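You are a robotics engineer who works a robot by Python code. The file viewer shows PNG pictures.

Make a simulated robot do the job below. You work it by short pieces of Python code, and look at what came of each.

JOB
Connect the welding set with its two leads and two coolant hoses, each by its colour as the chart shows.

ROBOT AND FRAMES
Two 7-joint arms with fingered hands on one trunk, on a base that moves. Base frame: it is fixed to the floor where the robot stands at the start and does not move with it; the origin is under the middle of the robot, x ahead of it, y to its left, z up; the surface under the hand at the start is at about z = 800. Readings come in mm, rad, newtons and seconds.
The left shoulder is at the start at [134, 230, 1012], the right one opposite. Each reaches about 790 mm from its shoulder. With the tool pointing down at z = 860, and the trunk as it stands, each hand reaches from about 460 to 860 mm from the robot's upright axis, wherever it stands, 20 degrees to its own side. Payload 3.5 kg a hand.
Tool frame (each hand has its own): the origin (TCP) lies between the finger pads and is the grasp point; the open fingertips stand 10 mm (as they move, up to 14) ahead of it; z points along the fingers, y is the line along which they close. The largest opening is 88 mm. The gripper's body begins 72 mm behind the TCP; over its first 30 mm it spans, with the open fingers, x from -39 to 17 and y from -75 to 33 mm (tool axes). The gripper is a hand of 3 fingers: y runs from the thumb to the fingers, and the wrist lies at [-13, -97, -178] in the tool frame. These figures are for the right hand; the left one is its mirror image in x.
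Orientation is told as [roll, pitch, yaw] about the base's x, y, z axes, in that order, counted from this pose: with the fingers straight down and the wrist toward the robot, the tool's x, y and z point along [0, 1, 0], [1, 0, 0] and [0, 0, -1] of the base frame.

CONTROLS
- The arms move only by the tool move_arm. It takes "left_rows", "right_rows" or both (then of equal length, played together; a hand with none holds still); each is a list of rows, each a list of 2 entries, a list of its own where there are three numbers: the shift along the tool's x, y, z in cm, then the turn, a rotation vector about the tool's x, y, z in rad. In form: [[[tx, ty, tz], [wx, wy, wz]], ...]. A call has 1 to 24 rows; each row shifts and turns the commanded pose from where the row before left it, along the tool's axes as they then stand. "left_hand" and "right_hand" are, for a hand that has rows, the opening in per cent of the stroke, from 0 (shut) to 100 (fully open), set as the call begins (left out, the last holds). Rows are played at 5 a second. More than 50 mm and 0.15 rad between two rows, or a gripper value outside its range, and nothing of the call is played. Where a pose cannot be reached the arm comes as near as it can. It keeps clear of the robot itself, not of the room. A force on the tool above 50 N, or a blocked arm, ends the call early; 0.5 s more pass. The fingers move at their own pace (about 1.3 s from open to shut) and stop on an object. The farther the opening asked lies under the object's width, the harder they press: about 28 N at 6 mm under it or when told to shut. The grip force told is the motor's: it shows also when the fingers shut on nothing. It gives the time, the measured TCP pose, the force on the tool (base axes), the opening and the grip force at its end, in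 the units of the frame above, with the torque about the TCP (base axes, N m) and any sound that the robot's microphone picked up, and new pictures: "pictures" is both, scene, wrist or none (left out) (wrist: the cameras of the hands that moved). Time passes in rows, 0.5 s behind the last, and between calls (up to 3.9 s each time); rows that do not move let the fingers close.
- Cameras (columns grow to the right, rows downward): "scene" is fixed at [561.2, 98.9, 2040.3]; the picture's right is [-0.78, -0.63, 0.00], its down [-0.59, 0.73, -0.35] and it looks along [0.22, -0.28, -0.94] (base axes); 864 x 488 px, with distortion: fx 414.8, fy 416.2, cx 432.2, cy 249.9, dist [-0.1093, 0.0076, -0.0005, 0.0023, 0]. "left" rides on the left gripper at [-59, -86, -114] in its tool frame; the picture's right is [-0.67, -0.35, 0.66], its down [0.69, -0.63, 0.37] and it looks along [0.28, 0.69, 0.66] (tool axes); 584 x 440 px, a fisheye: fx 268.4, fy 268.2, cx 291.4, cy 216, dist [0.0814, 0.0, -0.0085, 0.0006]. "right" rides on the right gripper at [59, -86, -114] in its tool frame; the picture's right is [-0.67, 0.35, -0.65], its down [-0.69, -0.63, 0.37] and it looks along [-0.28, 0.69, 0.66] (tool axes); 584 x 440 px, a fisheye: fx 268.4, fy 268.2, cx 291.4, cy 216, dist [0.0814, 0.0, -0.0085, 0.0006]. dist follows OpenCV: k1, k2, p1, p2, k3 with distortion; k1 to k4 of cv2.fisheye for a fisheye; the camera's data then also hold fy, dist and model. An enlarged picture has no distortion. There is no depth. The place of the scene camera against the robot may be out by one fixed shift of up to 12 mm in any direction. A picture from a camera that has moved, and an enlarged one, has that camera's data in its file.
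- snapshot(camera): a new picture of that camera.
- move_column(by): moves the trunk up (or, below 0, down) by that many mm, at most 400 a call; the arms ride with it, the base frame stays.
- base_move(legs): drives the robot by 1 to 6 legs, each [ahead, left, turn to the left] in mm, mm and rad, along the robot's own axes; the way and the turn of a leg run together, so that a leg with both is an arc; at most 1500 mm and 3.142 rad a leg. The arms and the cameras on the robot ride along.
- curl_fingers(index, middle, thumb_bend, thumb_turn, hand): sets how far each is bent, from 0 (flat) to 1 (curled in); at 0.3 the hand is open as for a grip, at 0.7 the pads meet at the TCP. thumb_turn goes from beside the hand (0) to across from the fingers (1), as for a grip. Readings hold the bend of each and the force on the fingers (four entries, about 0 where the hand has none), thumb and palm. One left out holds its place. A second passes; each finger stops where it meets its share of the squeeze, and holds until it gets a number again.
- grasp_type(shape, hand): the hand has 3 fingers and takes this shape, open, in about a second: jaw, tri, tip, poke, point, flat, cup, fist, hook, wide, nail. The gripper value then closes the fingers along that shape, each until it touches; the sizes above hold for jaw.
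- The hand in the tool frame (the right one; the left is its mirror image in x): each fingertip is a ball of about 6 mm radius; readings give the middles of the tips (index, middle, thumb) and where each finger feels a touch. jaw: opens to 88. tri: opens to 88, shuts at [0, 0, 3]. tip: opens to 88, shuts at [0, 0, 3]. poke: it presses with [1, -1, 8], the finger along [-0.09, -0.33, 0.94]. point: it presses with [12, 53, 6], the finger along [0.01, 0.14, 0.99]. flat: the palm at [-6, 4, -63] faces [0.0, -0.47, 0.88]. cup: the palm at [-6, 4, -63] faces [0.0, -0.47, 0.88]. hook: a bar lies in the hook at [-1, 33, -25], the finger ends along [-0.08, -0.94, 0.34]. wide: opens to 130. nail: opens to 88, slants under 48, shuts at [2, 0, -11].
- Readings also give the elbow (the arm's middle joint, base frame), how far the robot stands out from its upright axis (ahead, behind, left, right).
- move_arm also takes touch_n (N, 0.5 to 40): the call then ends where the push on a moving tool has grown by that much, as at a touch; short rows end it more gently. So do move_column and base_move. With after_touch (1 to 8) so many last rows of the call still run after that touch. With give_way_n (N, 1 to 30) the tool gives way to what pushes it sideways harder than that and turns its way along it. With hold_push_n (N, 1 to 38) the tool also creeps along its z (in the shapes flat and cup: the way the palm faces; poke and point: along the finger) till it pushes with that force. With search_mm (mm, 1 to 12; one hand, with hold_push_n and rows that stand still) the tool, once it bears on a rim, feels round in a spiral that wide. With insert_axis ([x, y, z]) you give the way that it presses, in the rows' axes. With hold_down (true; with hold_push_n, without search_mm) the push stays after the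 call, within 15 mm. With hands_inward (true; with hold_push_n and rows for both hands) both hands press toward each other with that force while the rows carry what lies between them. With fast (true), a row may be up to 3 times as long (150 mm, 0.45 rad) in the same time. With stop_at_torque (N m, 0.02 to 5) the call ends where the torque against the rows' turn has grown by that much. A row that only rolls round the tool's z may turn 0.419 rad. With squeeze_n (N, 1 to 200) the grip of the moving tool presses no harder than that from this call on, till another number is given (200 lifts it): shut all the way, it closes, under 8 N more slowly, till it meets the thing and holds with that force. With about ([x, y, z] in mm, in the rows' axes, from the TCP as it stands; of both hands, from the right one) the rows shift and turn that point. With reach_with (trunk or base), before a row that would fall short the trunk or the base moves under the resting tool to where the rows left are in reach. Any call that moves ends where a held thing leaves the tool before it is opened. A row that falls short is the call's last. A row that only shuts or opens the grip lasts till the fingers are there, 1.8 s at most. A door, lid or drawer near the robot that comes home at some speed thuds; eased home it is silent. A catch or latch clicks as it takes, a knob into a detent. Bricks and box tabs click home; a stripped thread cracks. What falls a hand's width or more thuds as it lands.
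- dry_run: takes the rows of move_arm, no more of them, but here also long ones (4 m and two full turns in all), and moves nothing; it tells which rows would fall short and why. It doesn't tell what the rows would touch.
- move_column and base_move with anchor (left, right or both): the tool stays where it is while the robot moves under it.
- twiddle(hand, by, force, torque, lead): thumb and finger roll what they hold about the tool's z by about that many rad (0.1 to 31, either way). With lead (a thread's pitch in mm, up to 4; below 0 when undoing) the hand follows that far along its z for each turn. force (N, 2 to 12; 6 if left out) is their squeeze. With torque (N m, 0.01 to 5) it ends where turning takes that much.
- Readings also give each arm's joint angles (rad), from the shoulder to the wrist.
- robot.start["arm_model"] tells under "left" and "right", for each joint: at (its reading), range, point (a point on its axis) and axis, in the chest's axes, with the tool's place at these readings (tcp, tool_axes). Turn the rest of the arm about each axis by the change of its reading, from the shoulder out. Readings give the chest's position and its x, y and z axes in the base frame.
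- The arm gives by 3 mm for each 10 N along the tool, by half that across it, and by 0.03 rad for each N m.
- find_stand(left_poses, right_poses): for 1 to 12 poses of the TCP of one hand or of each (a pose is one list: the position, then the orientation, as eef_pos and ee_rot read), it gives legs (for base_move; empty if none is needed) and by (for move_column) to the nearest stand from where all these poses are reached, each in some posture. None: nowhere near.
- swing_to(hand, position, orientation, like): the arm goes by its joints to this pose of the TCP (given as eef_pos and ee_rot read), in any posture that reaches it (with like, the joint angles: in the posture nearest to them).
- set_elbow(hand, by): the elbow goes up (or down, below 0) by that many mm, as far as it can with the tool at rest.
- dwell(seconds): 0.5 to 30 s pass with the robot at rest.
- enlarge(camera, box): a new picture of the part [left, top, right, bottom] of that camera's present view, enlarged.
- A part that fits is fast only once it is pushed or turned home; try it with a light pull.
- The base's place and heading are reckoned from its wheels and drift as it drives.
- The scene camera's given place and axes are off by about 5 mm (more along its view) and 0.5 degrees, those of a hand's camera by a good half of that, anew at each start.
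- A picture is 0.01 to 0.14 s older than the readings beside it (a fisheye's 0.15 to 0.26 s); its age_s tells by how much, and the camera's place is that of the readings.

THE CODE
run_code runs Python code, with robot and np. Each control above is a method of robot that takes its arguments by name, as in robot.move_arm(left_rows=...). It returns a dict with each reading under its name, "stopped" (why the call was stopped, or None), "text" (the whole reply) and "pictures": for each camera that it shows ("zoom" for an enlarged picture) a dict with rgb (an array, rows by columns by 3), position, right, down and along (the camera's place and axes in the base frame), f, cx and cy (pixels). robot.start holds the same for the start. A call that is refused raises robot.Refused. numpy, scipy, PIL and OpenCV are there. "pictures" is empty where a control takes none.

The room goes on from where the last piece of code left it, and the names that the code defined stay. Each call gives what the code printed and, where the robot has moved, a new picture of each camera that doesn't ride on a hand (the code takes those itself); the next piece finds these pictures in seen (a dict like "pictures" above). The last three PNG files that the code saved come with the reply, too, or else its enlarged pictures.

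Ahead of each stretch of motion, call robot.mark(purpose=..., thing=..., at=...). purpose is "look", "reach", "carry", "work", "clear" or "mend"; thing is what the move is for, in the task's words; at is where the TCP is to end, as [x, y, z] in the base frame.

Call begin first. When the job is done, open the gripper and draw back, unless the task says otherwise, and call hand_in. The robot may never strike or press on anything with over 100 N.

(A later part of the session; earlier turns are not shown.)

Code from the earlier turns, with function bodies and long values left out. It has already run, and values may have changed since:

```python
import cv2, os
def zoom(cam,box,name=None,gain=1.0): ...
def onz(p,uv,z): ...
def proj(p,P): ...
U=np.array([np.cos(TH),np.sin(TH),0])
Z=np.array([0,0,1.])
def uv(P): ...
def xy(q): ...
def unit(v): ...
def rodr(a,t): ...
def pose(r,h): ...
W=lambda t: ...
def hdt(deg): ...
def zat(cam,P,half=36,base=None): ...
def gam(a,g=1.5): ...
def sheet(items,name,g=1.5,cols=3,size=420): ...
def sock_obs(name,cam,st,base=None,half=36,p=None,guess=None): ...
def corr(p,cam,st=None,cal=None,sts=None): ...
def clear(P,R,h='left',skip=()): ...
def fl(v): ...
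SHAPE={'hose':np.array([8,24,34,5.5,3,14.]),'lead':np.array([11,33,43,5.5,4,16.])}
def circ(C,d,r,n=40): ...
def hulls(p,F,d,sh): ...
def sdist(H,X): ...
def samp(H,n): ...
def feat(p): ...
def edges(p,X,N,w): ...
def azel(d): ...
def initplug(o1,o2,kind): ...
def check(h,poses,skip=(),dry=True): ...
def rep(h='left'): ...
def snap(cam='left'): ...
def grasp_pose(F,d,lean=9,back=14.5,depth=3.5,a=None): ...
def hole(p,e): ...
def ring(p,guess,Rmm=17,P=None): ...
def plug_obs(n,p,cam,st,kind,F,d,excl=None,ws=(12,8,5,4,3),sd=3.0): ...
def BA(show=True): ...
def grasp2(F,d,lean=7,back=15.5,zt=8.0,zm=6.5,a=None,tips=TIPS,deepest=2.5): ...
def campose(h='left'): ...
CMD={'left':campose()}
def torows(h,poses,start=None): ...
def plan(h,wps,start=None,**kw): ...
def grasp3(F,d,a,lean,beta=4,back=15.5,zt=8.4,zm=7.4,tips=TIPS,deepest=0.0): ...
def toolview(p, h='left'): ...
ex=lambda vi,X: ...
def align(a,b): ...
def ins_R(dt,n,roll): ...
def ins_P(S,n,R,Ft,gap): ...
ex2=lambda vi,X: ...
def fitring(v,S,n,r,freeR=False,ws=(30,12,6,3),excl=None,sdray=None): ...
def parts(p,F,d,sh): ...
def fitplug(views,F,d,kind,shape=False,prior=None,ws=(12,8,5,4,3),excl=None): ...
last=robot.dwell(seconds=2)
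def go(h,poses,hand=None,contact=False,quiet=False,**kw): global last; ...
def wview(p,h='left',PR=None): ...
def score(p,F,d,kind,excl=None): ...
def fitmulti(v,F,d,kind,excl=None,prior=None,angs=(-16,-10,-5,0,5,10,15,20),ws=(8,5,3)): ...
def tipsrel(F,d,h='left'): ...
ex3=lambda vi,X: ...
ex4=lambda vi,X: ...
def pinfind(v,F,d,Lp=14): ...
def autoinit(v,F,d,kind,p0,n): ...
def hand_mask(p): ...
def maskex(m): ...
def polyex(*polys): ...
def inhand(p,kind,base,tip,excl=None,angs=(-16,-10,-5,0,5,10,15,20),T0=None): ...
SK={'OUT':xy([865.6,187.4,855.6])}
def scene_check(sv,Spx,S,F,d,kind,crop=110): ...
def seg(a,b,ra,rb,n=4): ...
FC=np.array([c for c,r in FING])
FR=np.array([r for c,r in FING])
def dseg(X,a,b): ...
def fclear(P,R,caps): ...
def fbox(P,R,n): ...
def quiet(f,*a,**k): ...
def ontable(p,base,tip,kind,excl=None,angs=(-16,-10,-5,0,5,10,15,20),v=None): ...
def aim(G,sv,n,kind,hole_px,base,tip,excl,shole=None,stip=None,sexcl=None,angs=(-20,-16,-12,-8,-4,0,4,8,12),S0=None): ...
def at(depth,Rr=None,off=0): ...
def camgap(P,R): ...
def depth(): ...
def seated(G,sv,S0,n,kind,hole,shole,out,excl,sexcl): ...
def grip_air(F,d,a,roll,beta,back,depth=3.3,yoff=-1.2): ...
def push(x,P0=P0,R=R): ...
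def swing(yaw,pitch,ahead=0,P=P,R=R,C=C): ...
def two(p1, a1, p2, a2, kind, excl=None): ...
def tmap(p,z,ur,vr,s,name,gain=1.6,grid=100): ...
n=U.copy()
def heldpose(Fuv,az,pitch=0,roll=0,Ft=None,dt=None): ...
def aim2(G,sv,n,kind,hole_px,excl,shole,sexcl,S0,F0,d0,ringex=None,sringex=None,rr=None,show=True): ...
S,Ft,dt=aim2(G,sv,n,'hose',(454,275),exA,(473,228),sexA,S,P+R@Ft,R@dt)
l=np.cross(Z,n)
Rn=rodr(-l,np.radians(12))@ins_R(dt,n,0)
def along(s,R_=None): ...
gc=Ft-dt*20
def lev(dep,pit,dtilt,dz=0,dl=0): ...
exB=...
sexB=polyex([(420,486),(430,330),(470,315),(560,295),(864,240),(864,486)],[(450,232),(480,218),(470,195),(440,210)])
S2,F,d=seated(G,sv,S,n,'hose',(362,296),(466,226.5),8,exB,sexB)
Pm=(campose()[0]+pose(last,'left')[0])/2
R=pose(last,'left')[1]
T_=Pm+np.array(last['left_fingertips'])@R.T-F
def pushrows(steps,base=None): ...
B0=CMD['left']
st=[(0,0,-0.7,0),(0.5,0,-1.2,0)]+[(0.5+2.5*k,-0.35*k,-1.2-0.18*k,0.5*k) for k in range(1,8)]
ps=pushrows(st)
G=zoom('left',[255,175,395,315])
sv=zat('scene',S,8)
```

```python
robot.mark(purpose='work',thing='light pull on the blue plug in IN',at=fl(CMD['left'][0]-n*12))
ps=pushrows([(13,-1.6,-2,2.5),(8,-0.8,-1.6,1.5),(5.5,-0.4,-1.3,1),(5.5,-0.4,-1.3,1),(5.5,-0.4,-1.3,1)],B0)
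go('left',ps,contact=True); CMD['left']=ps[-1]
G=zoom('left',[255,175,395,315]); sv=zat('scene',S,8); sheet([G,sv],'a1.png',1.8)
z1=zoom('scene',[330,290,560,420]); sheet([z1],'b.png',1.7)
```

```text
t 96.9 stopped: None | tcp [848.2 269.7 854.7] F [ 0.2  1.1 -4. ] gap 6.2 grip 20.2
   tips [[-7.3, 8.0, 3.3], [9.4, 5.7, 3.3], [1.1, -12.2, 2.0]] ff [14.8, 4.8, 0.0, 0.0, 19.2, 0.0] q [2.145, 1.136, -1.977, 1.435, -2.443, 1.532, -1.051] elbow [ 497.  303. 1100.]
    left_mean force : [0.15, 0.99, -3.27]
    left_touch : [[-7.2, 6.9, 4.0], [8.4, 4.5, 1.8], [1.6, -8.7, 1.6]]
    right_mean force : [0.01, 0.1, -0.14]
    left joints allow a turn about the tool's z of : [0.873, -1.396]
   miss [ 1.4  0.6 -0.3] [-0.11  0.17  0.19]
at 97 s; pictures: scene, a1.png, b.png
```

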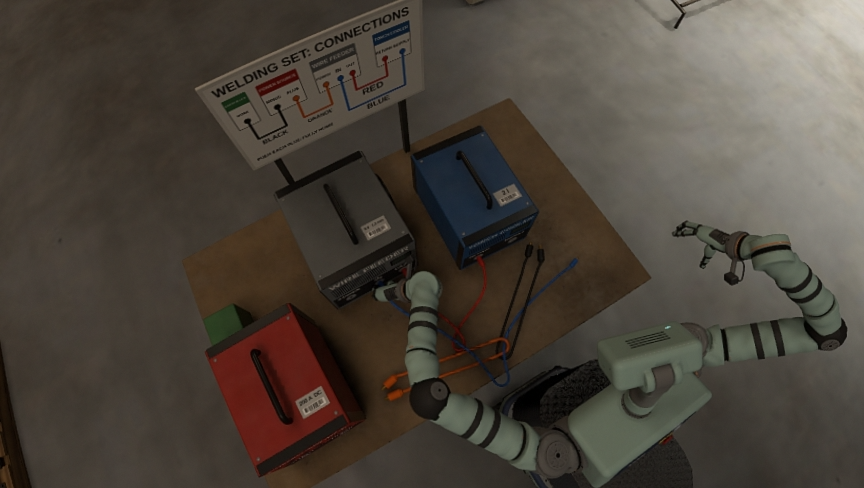

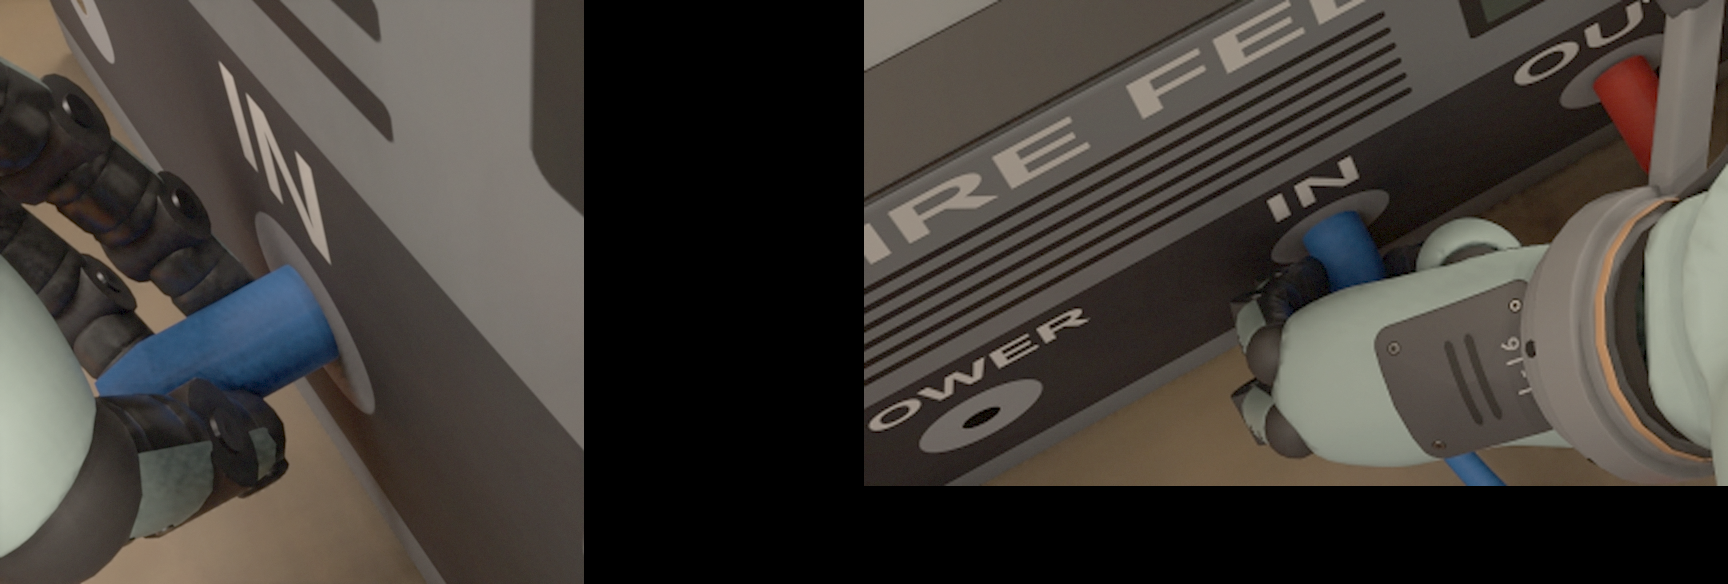

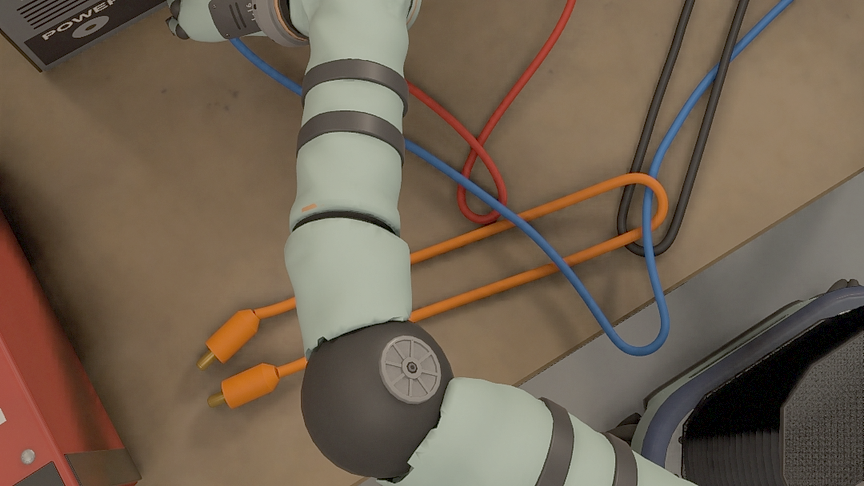

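```python
ps=pushrows([(1.8,-0.4,-1.8,1)]*4,B0)
go('left',ps,contact=True); CMD['left']=ps[-1]
G=zoom('left',[255,175,395,315]); 
so=zat('scene',xy([587,385,810]),14); sheet([G,so],'a1.png',1.8)
```

```text
t 97.8 stopped: None | tcp [845.5 269.9 855. ] F [ 7.6  1.5 -1.5] gap 5.6 grip 20.6
   tips [[-7.9, 9.5, 3.5], [9.4, 5.7, 3.3], [0.2, -12.7, 2.2]] ff [14.4, 4.2, 0.0, 0.0, 17.9, 0.0] q [2.15, 1.145, -1.979, 1.452, -2.45, 1.538, -1.044] elbow [ 496.  302. 1100.]
    left_mean force : [7.65, -1.28, -1.7]
    left_touch : [[-8.2, 6.9, 4.2], [7.5, 3.9, 0.9], [0.0, -8.1, 2.3]]
    right_mean force : [-0.32, -0.08, 0.02]
    left joints allow a turn about the tool's z of : [0.873, -1.396]
   miss [ 3.6 -0.2  0.5] [-0.03  0.07 -0.1 ]
at 98 s; pictures: scene, a1.png
```

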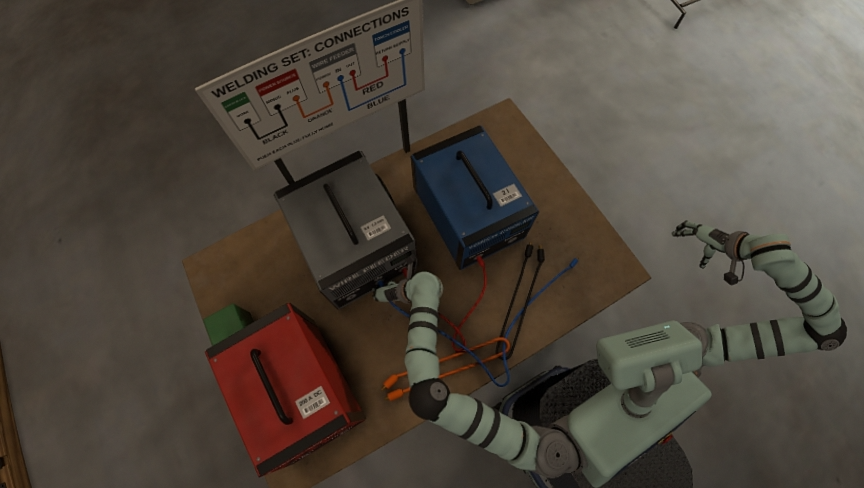

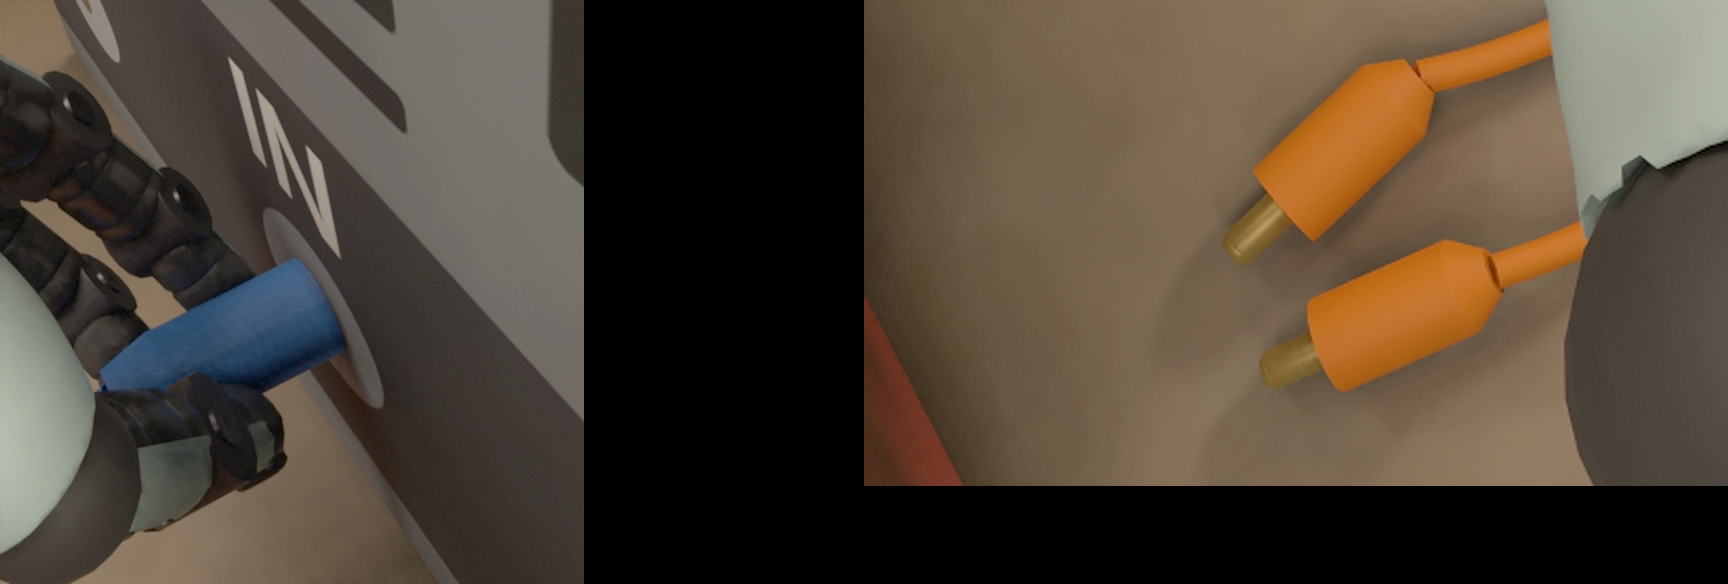

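```python
ro=zat('right',xy([587,385,810]),16); lo=zat('left',xy([587,385,810]),30)
print(ro is None, lo is None)
vs=corr(so,'scene')
res=[]
for base,tip in (((420,205),(372,252)),((460,348),(402,370))):
    F=onz(vs,base,811); d=unit(onz(vs,tip,809)-F); print(uv(F),azel(d))
    F2,d2,sh,ims,e=fitplug([vs],F,d,'lead',shape=True,ws=(14,10,6,4,3),prior=lambda F_,d_:np.array([(F_[2]-811)/0.05]))
    print(uv(F2).round(1),azel(d2),sh.round(2),e); res.append(ims[0])
sheet(res,'a1.png',1.8)
sheet([x for x in (ro,lo) if x is not None] or [so],'b.png',1.8)
```

```text
True False
[597.551 397.862 811.   ] (103.3, -7.6)
[597.8 397.7 811. ] (102.5, -5.1) [10.94 33.98 41.58  5.9   4.41 16.56] 0.01320960370088187
[565.12  404.364 811.   ] (79.6, -8.0)
[565.3 402.7 811. ] (82.4, -15.7) [11.05 33.86 42.12  5.67  4.33 17.42] 0.008069248957657616
at 98 s; pictures: a1.png, b.png
```

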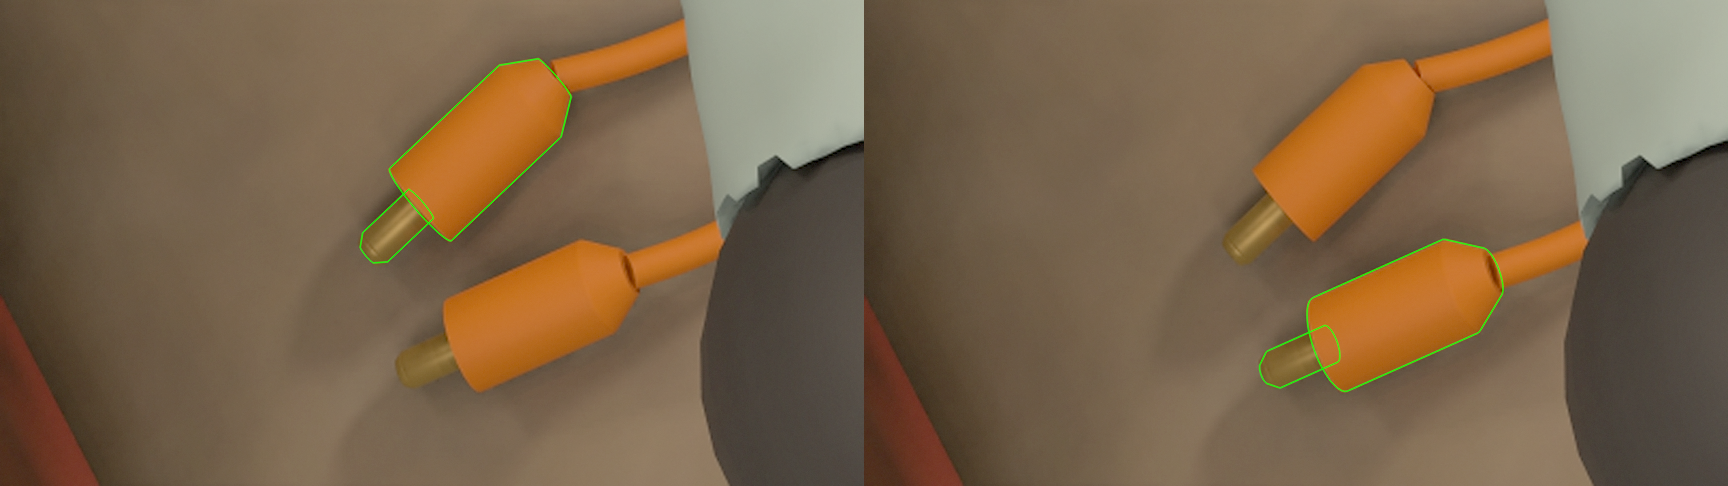

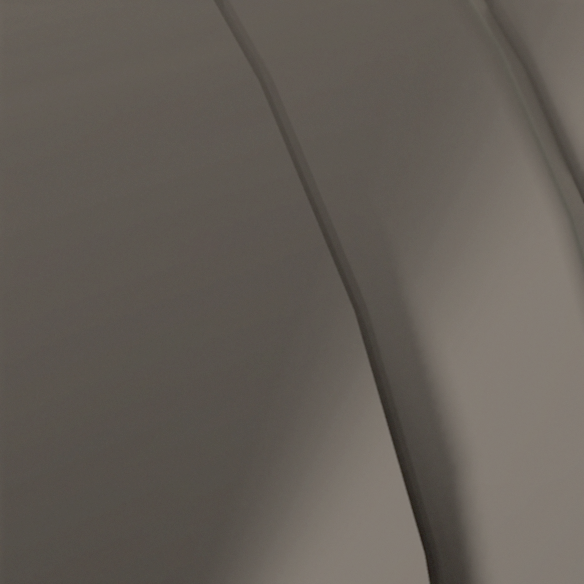

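```python
SHAPE['lead']=np.array([11,34,42,5.8,4.4,17.]); SK['IN']=S.copy()
O1=(xy([597.8,397.7,811]),unit(hdt(102.5)*np.cos(np.radians(3))-Z*np.sin(np.radians(3)))); O2=(xy([565.3,402.7,811]),unit(hdt(82.4)*np.cos(np.radians(16))-Z*np.sin(np.radians(16))))
T34=np.array([[-4.6,20.1,3.6],[9,20.3,3.7],[-0.5,-21.4,2.9]])
cap=lambda O,k='lead':(uv(O[0]-O[1]*SHAPE[k][0]*0.3),uv(O[0]-O[1]*SHAPE[k][1]),SHAPE[k][0])
print(FC.shape,FR); print(FC.round(1)[::max(1,len(FC)//30)])
for lean in (-4,0,4,8):
    Pg,Rg=grasp3(*O1,32,lean,beta=4,back=22,zt=8.3,zm=7.2,tips=T34)
    print(lean,fclear(Pg,Rg,[cap(O1),cap(O2)]),clear(Pg,Rg))
Pg,Rg=grasp3(*O1,32,3,beta=4,back=22,zt=8.3,zm=7.2,tips=T34)
P,R=CMD['left']
wps=[(P+Z*22-n*8,R),(P+Z*70-n*70+l*25,rodr(Z,np.radians(15))@R),(Pg+Z*90+U*30,rodr(Z,np.radians(-15))@Rg),(Pg+Z*45,Rg)]
ps=plan('left',wps,vmax=45,wmax=0.14,blend=50); check('left',ps)
print(robot.dry_run(left_rows=torows('left',ps+[(Pg,Rg)]))['text'])
```

```text
(49, 3) [ 7.     7.25   7.5    7.5    8.167  8.833  9.5    9.     9.25   9.5    9.75  10.     7.     7.25   7.5    7.5    8.167  8.833  9.5    9.     9.25
  9.5    9.75  10.     7.5    8.     8.5    8.5    9.75  11.    12.    13.667 15.333 17.    12.    12.5   13.    13.5   14.    12.    12.5   13.
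 13.5   14.    12.    12.5   13.    13.5   14.   ]
[[ -5.   17.5   3.5]
 [ -5.2  20.2  -2.8]
 [ -5.5  23.   -9. ]
 [ -5.5  23.   -9. ]
 [ -5.7  26.3 -14.7]
 [ -5.8  29.7 -20.3]
 [ -6.   33.  -26. ]
 [ -6.   33.  -26. ]
 [ -6.2  31.5 -34. ]
 [ -6.5  30.  -42. ]
 [ -6.8  28.5 -50. ]
 [ -7.   27.  -58. ]
 [  9.   17.7   3.5]
 [  9.2  21.4  -2.2]
 [  9.5  25.   -8. ]
 [  9.5  25.   -8. ]
 [  9.7  29.3 -13.7]
 [  9.8  33.7 -19.3]
 [ 10.   38.  -25. ]
 [ 10.   38.  -25. ]
 [ 10.2  35.5 -33.2]
 [ 10.5  33.  -41.5]
 [ 10.8  30.5 -49.8]
 [ 11.   28.  -58. ]
 [  0.5 -18.5   2.5]
 [  0.8 -21.8  -5.2]
 [  1.  -25.  -13. ]
 [  1.  -25.  -13. ]
 [  1.5 -28.5 -22.5]
 [  2.  -32.  -32. ]
 [  2.  -32.  -32. ]
 [  2.  -29.7 -40.7]
 [  2.  -27.3 -49.3]
 [  2.  -25.  -58. ]
 [ -4.   20.  -66. ]
 [ -3.2  10.  -73.2]
 [ -2.5   0.  -80.5]
 [ -1.8 -10.  -87.8]
 [ -1.  -20.  -95. ]
 [  4.   20.  -66. ]
 [  4.8  10.  -73.2]
 [  5.5   0.  -80.5]
 [  6.2 -10.  -87.8]
 [  7.  -20.  -95. ]
 [ 12.   20.  -66. ]
 [ 12.8  10.  -73.2]
 [ 13.5   0.  -80.5]
 [ 14.2 -10.  -87.8]
 [ 15.  -20.  -95. ]]
depth 4.1 tip z [13.9  7.2 15.4] rel [[-14.8, 19.8, 2.1], [-26.3, 20.4, -5.1], [-21.5, -21.3, 3.3]]
-4 [-0.6, -1.8] (1.3, 'table', 1)
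depth 2.7 tip z [13.9  7.2 12.6] rel [[-14.8, 19.6, 2.2], [-26.2, 20.7, -5.1], [-21.5, -21.5, 0.4]]
0 [-0.8, -0.4] (1.0, 'table', 1)
depth 1.3 tip z [13.9  7.3  9.7] rel [[-14.8, 19.5, 2.2], [-26.2, 21.1, -5.1], [-21.5, -21.4, -2.5]]
4 [-0.9, 0.8] (0.7, 'table', 1)
depth 1.5 tip z [15.5  8.9  8.4] rel [[-14.8, 19.3, 3.7], [-26.2, 21.4, -3.4], [-21.5, -21.2, -3.7]]
8 [-0.9, 1.9] (1.9, 'table', 2)
depth 1.6 tip z [13.9  7.2 10.3] rel [[-14.8, 19.6, 2.1], [-26.2, 21.0, -5.2], [-21.5, -21.4, -1.8]]
15 rows; least clearance (18.7, 'feeder', 0, 0) | every row is in reach
every row is in reach
left fingertips at the last pose, as now bent (base frame): [[690.0, 144.0, 816.0], [690.0, 127.0, 808.0], [710.0, 131.0, 813.0]]
at 98 s; pictures: scene
```

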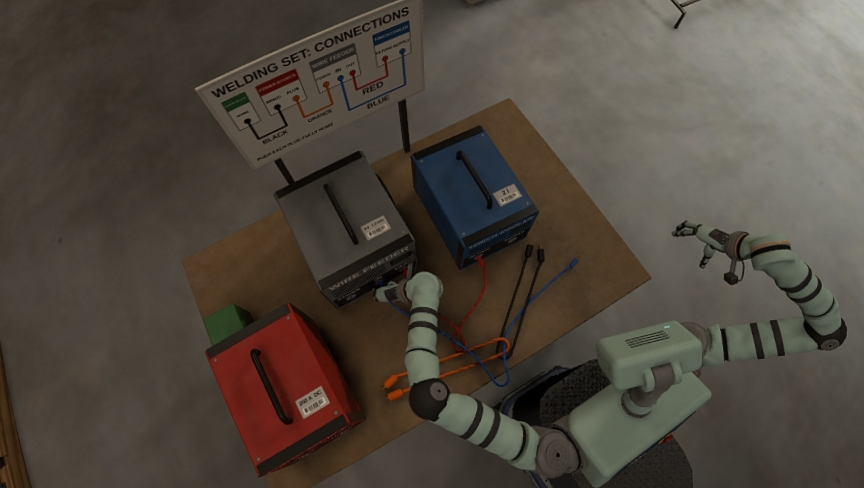

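```python
Pg,Rg=grasp3(*O1,32,5,beta=4,back=22,zt=8.3,zm=7.2,tips=T34)
P,R=CMD['left']; P=P+n*3
robot.mark(purpose='clear',thing='blue hose plug in IN',at=fl(P+Z*22-n*8))
wps=[(P+Z*22-n*8,R),(P+Z*70-n*70+l*25,rodr(Z,np.radians(15))@R),(Pg+Z*90+U*30,rodr(Z,np.radians(-15))@Rg),(Pg+Z*45,Rg)]
ps=[(P,R),(P,R)]+plan('left',wps,vmax=45,wmax=0.14,blend=50,start=(P,R))
print([uv(p).round(0).tolist() for p,r in ps[:6]])
robot.mark(purpose='reach',thing='far plug of the orange lead',at=fl(Pg))
go('left',ps,hand=34)
w=snap('left'); g=zat('left',O1[0]-O1[1]*12,62,base=w); so=zat('scene',xy([587,385,810]),14); sheet([g,so],'a1.png',1.8); sheet([w],'w.png',1.5)
```

```text
depth 0.9 tip z [13.9  7.2  8.9] rel [[-14.8, 19.5, 2.1], [-26.2, 21.2, -5.1], [-21.5, -21.3, -3.2]]
[[845.0, 270.0, 855.0], [845.0, 270.0, 855.0], [836.0, 271.0, 872.0], [808.0, 282.0, 899.0], [778.0, 294.0, 920.0], [761.0, 303.0, 922.0]]
t 101.7 stopped: None | tcp [601.6 376.2 859.9] F [ 0.2 -0.7 -0.1] gap 28.2 grip 0.2
   tips [[-4.7, 21.0, 3.8], [10.0, 21.4, 2.0], [-0.3, -22.2, 3.3]] ff [0.0, 0.0, 0.0, 0.1, 0.0, 0.1] q [2.251, 1.3, -2.279, 1.391, -2.21, 2.627, -0.538] elbow [ 459.  340. 1110.]
    left joints allow a turn about the tool's z of : [1.92, -2.618]
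   miss [-1.1 -0.5  1.1] [0.27 0.16 0.16]
at 102 s; pictures: scene, a1.png, w.png
```

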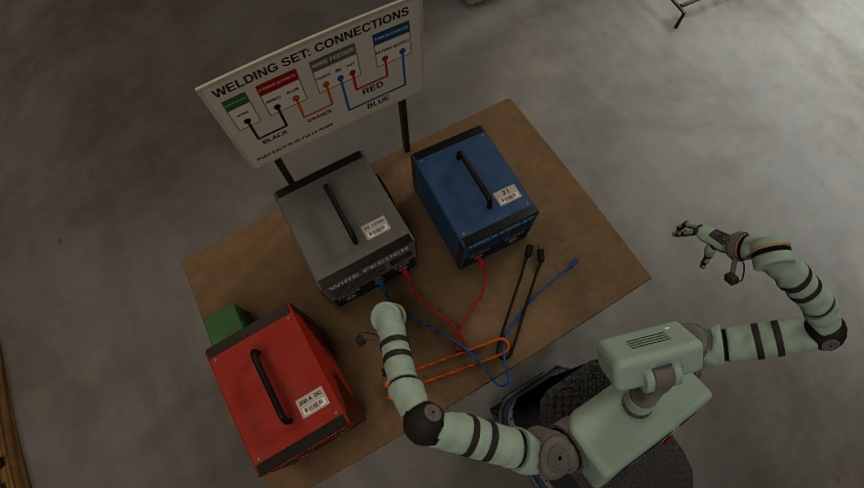

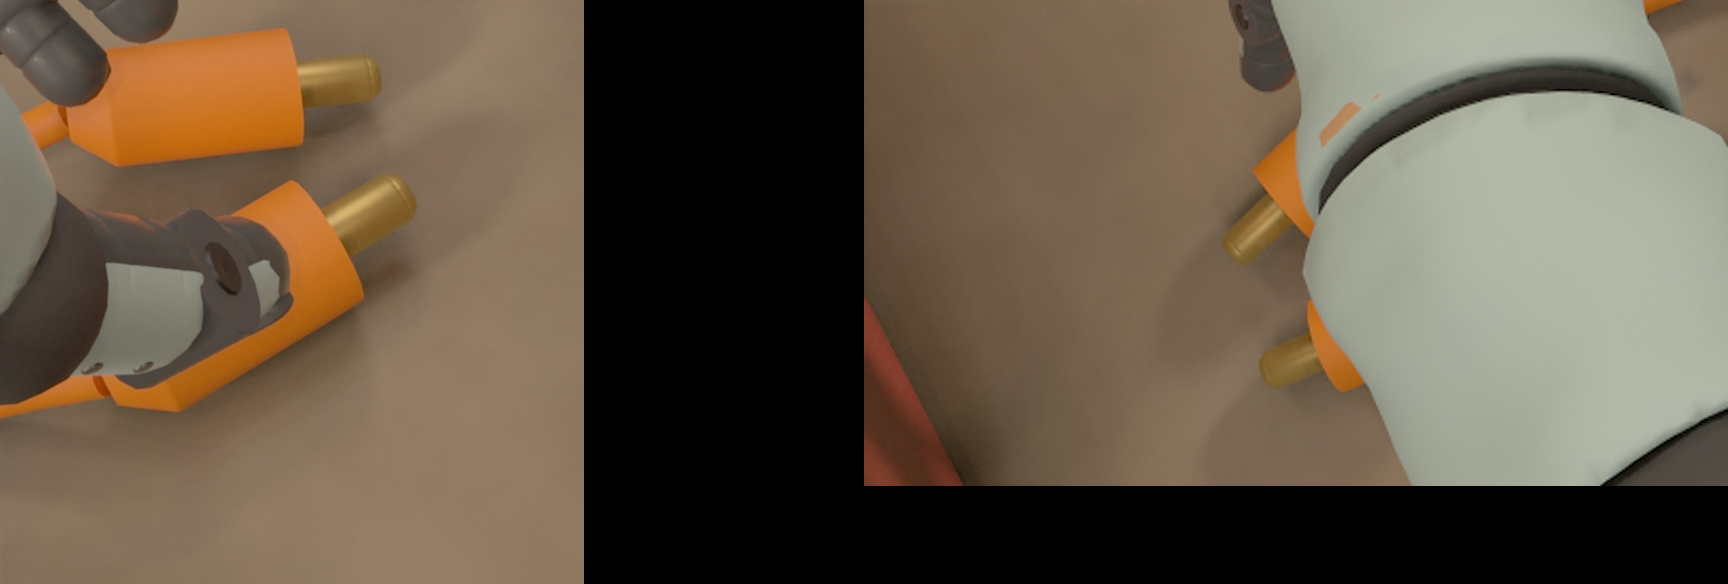

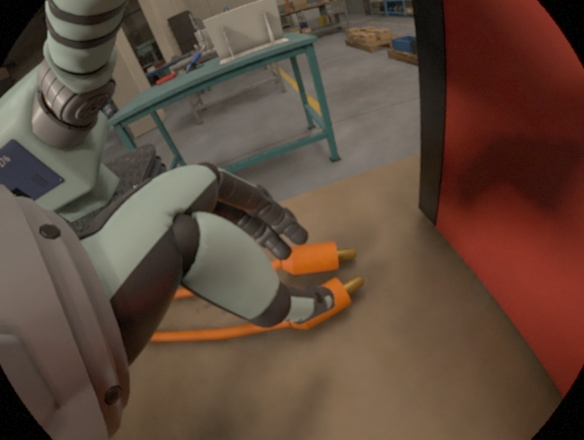

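```python
v=wview(g); exG=polyex([(0,90),(55,190),(100,208),(190,206),(235,214),(285,240),(296,305),(260,335),(140,390),(0,410)],[(0,0),(180,0),(180,45),(112,50),(108,85),(70,110),(0,70)])
out=[]; fits=[]
for O in (O1,O2):
    F,d,_,ims,e=fitplug([v],O[0],O[1],'lead',excl=exG,ws=(20,12,8,5,3),prior=lambda F_,d_:np.array([(F_[2]-811)/0.3,(np.cross(Z,unit(O[1]*[1,1,0]))@d_)/0.01])); print('hand, on table',uv(F).round(1),azel(d),round(e,2))
    F1,d1,_,ims,e=fitplug([v],F,d,'lead',excl=exG,ws=(5,3)); print('   by size',uv(F1).round(1),azel(d1),round(e,2))
    F2,d2,sh,ims2,e=fitplug([v,vs],F,d,'lead',shape=True,excl=lambda vi,X:exG(0,X) if vi==0 else np.zeros(len(X),bool),ws=(12,8,5,3)); print('   joint',uv(F2).round(1),azel(d2),sh.round(2),round(e,2))
    out+=[ims[0],ims2[0]]; fits.append((F,d,F1,d1,F2,d2))
sheet(out,'a1.png',1.8,cols=2)
```

```text
hand, on table [597.6 394.6 811. ] (104.3, -2.4) 0.07
   by size [597.4 394.5 810.7] (105.1, -3.9) 0.08
   joint [598.2 395.  812.3] (103.1, -0.1) [10.96 34.15 42.16  5.6   4.35 15.94] 0.02
hand, on table [565.  399.9 810.6] (82.8, -10.6) 0.08
   by size [563.5 399.8 808.8] (84.5, -12.6) 0.01
   joint [565.  400.  810.5] (82.7, -10.1) [11.01 33.56 42.3   5.32  4.36 16.2 ] 0.02
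at 102 s; pictures: a1.png
```

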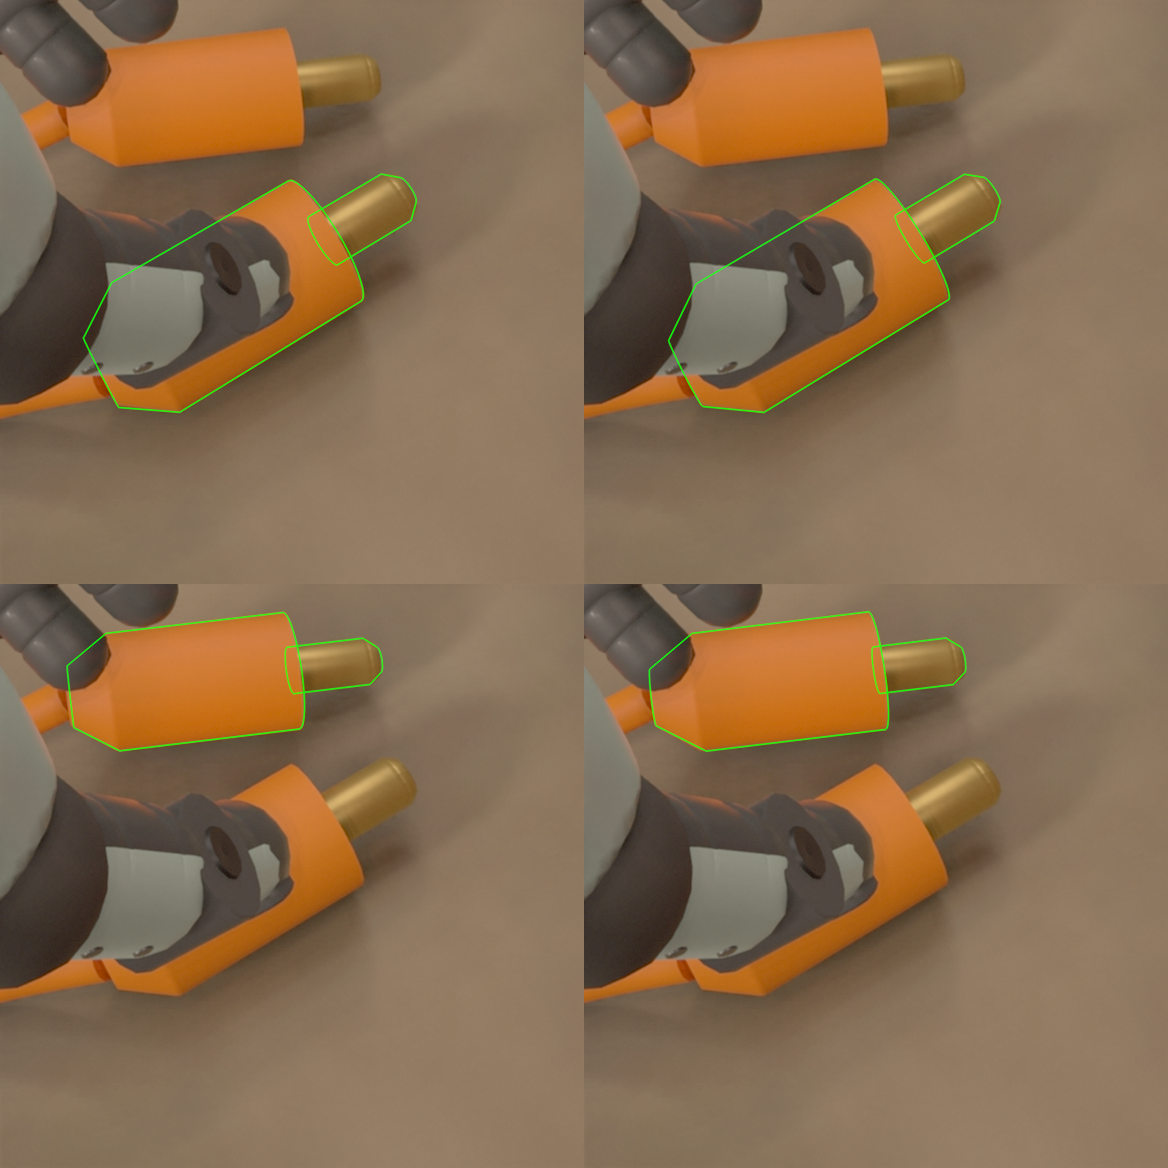

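```python
SHAPE['lead']=np.array([11,34,42,5.5,4.37,16.])
mk=lambda u,v,z,az,pit:(xy([u,v,z]),hdt(az)*np.cos(np.radians(pit))+Z*np.sin(np.radians(pit)))
O1=mk(597.7,394.7,811,103.5,-1.5); O2=mk(565,400,810.7,82.7,-10.5)
T34=np.array([[-4.7,21,3.6],[9.5,21.2,3.3],[-0.4,-22.2,3.0]])
Pg,Rg=grasp3(*O1,32,5,beta=4,back=22,zt=8.3,zm=7.2,tips=T34); Pg=Pg-Rg[:,1]*0.8
print(fclear(Pg+Rg[:,1]*3.5,Rg,[cap(O1),cap(O2)]))
ps=plan('left',[(Pg+Z*14,Rg)],vmax=22,blend=15)+[(Pg+Z*9,Rg),(Pg+Z*4.5,Rg),(Pg+Z*1.5,Rg),(Pg,Rg)]
go('left',ps,touch_n=2.5)
G=zoom('left',[240,190,380,330]); sheet([G],'a1.png',1.8)
```

```text
depth 1.5 tip z [14.2  7.3  8.8] rel [[-14.7, 20.4, 2.8], [-26.8, 22.1, -4.4], [-21.6, -22.1, -2.8]]
[-2.7, 1.0]
t 104.1 stopped: None | tcp [605.6 375.  813.6] F [-0.1  0.1  0. ] gap 28.2 grip 0.0
   tips [[-4.7, 21.0, 3.8], [10.0, 21.4, 2.0], [-0.3, -22.2, 3.3]] ff [0.0, 0.1, 0.0, 0.0, 0.1, 0.0] q [2.082, 1.269, -2.164, 1.354, -2.166, 2.529, -0.407] elbow [ 472.  338. 1084.]
    left joints allow a turn about the tool's z of : [2.094, -2.618]
   miss [1.7 0.7 0.6] [-0.13  0.31  0.09]
at 104 s; pictures: scene, a1.png
```

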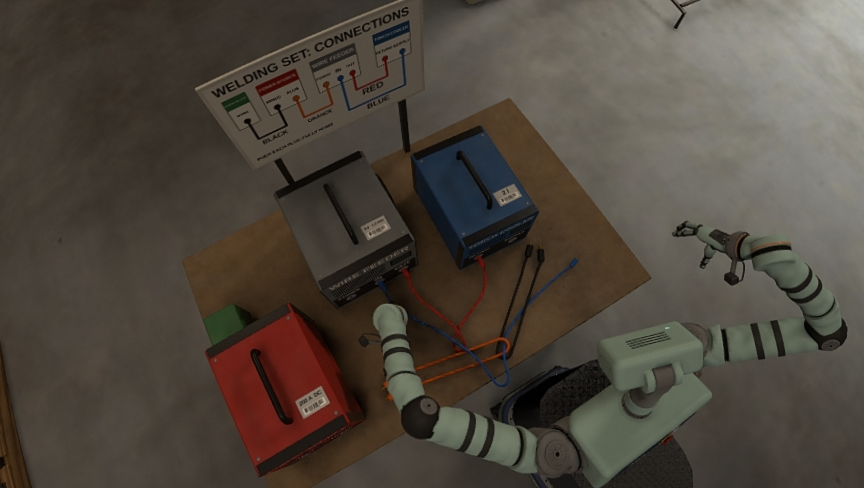

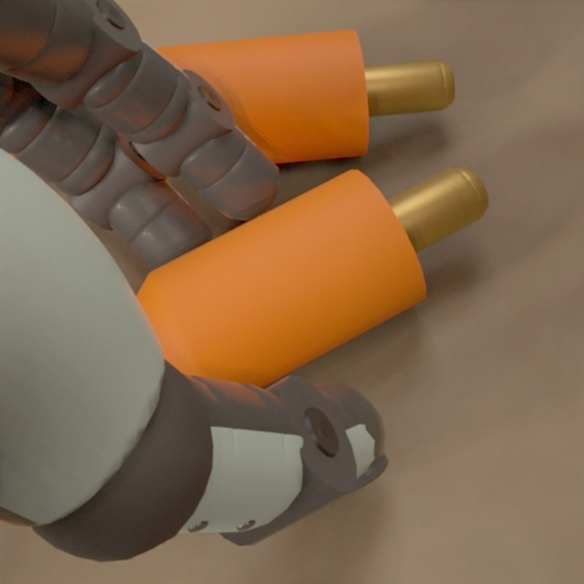

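```python
def hulls(p,F,d,sh):
    Rb,Lc,Lt,Rr,rp,Lp=sh; out=[]; ch,cr=((2.5,0.55) if Rb<9 else (1.4,0.74))
    for prof in ([(0,Rb),(-Lc,Rb),(-Lt,Rr)],[(0,rp),(Lp-ch,rp),(Lp,rp*cr)]):
        q=proj(p,np.vstack([circ(F+d*s,d,r) for s,r in prof])); i=cv2.convexHull(q.astype(np.float32),returnPoints=False)[:,0]; out.append(q[i])
    return out
exL=polyex([(0,150),(80,215),(140,300),(165,362),(262,385),(292,373),(380,400),(390,470),(240,548),(0,584)])
v=wview(G); F,d,_,ims,e=fitplug([v],*O1,'lead',excl=exL,ws=(14,8,5,3,3)); print(uv(F).round(1),azel(d),e,tipsrel(F,d)); sheet(ims,'a1.png',1.8)
P,R=CMD['left']; print((P+np.array(last['left_fingertips'])@R.T)[:,2]-800, R.T@(F-P),R.T@d)
```

```text
[597.9 395.1 810.1] (104.5, -2.3) 0.05475285456406527 [[-14.5, 19.3, 3.6], [-27.8, 21.4, -2.8], [-22.1, -23.1, -2.3]]
[14.254  8.417  8.638] [-17.228   2.792  14.122] [-0.834  0.084  0.545]
at 104 s; pictures: a1.png
```

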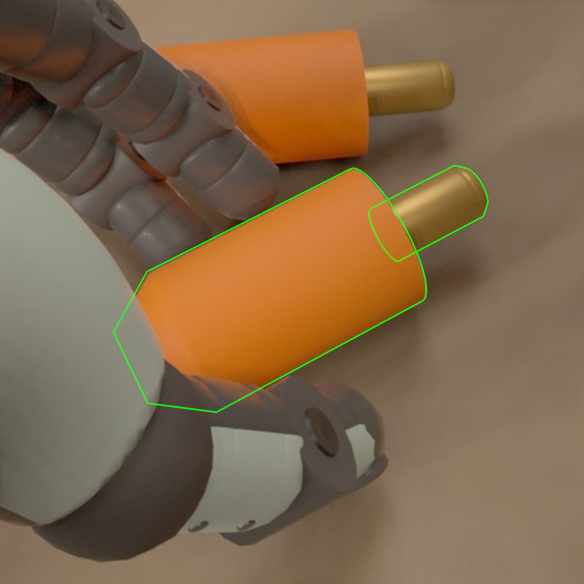

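```python
P,R=CMD['left']; Pc=P-Z*0.6+R[:,1]*0.8
go('left',[(Pc,R)]*3,hand=0,contact=True,squeeze_n=10)
G=zoom('left',[240,190,380,330])
v=wview(G); F,d,_,ims,e=fitplug([v],F,d,'lead',excl=polyex([(0,150),(80,215),(140,290),(165,320),(262,335),(292,323),(380,350),(390,440),(240,548),(0,584)]),ws=(14,8,5,3,3)); print(uv(F).round(1),azel(d),e,tipsrel(F,d)); sheet(ims,'a1.png',1.8)
P,R=CMD['left']; Ft,dt=R.T@(F-P),R.T@d; print(Ft,dt)
```

```text
t 105.6 stopped: None | tcp [604.1 374.1 813.3] F [-0.9 -0.5 -0.2] gap 15.6 grip 7.1
   tips [[-5.1, 16.0, 4.1], [9.3, 14.9, 3.1], [0.2, -13.5, 3.1]] ff [5.8, 2.1, 0.0, 0.0, 7.2, 0.1] q [2.08, 1.271, -2.162, 1.36, -2.166, 2.527, -0.401] elbow [ 473.  337. 1084.]
    left_mean force : [-0.32, -0.02, 1.1]
    left_touch : [[-5.5, 11.5, 4.3], [8.0, 10.9, 2.3], [1.3, -9.6, 2.3]]
    right_mean force : [-0.07, -0.5, -0.14]
    left joints allow a turn about the tool's z of : [2.094, -2.618]
   miss [0.2 0.3 0.5] [-0.09  0.21  0.06]
[600.3 395.  811.6] (102.8, -1.8) 0.06199097412471652 [[-14.1, 16.9, 1.2], [-26.9, 17.2, -5.7], [-20.8, -11.9, -3.5]]
[-17.994  -0.167  11.914] [-0.841  0.056  0.538]
at 106 s; pictures: scene, a1.png
```

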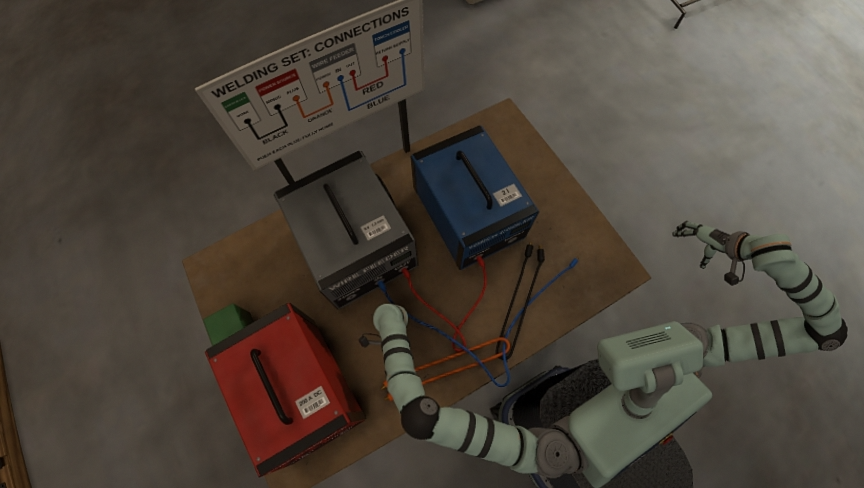

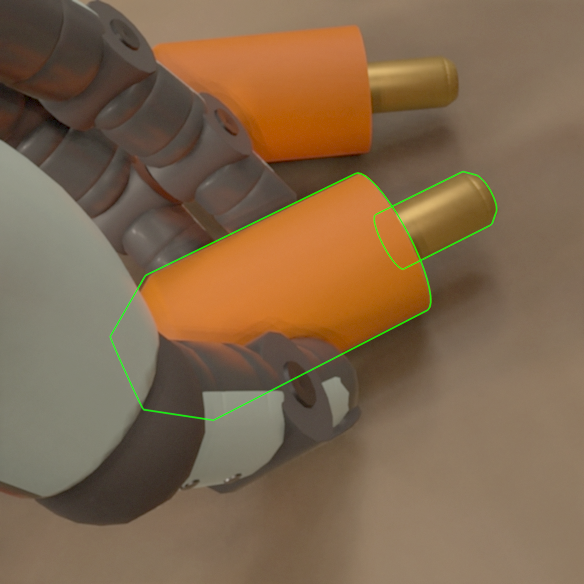

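```python
S=xy([865.6,363,855]); n=U.copy(); l=np.cross(Z,n)
Rn=ins_R(dt,n,0); Pn=ins_P(S,n,Rn,Ft,28); print(uv(Pn),camgap(Pn,Rn),camgap(ins_P(S,n,Rn,Ft,0),Rn))
P,R=CMD['left']
wps=[(P+Z*25+U*4,R),heldpose([660,398,862],75,0,3),heldpose([765,378,866],25,0,0),heldpose([815,364,857],0,0,0),(Pn,Rn)]
ps=plan('left',wps,vmax=40,wmax=0.14,blend=50); c,t=check('left',ps); print([clear(p,r) for p,r in ps])
assert 'every row' in t
robot.mark(purpose='carry',thing='orange lead plug to the wire feeder POWER socket',at=fl(ins_P(S,n,Rn,Ft,0)))
go('left',ps,hand=0,squeeze_n=12)
G=zoom('left',[250,170,400,320]); sv=zat('scene',S,9); w=snap('left')
sheet([G,sv],'a1.png',1.8); sheet([w],'w.png',1.5)
```

```text
[816.064 364.37  855.352] 55.4 27.4
16 rows; least clearance (13.9, 'table', 1, 0) | every row is in reach
[(13.9, 'table', 1), (29.9, 'table', 1), (36.5, 'table', 1), (43.0, 'table', 1), (48.3, 'table', 1), (49.6, 'table', 1), (50.1, 'table', 1), (50.5, 'table', 1), (51.0, 'table', 1), (51.4, 'table', 1), (51.9, 'table', 1), (50.7, 'table', 1), (48.0, 'table', 1), (45.3, 'table', 1), (42.4, 'table', 1), (35.7, 'feeder', 0)]
t 109.4 stopped: None | tcp [814.7 363.9 855.2] F [-0.6 -0.2 -0.1] gap 15.6 grip 11.8
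   tips [[-3.9, 15.4, 3.5], [9.6, 15.0, 2.5], [-0.2, -15.5, 2.7]] ff [8.9, 2.7, 0.0, 0.0, 12.9, 0.0] q [2.135, 1.405, -2.018, 1.557, -2.491, 1.346, -1.005] elbow [ 442.  359. 1093.]
    left_touch : [[-4.3, 12.0, 4.1], [9.2, 10.0, 2.5], [1.1, -11.6, 3.1]]
    left joints allow a turn about the tool's z of : [0.698, -1.745]
   miss [-0.6 -0.9 -0.1] [-0.03 -0.2  -0.09]
at 111 s; pictures: scene, a1.png, w.png
```

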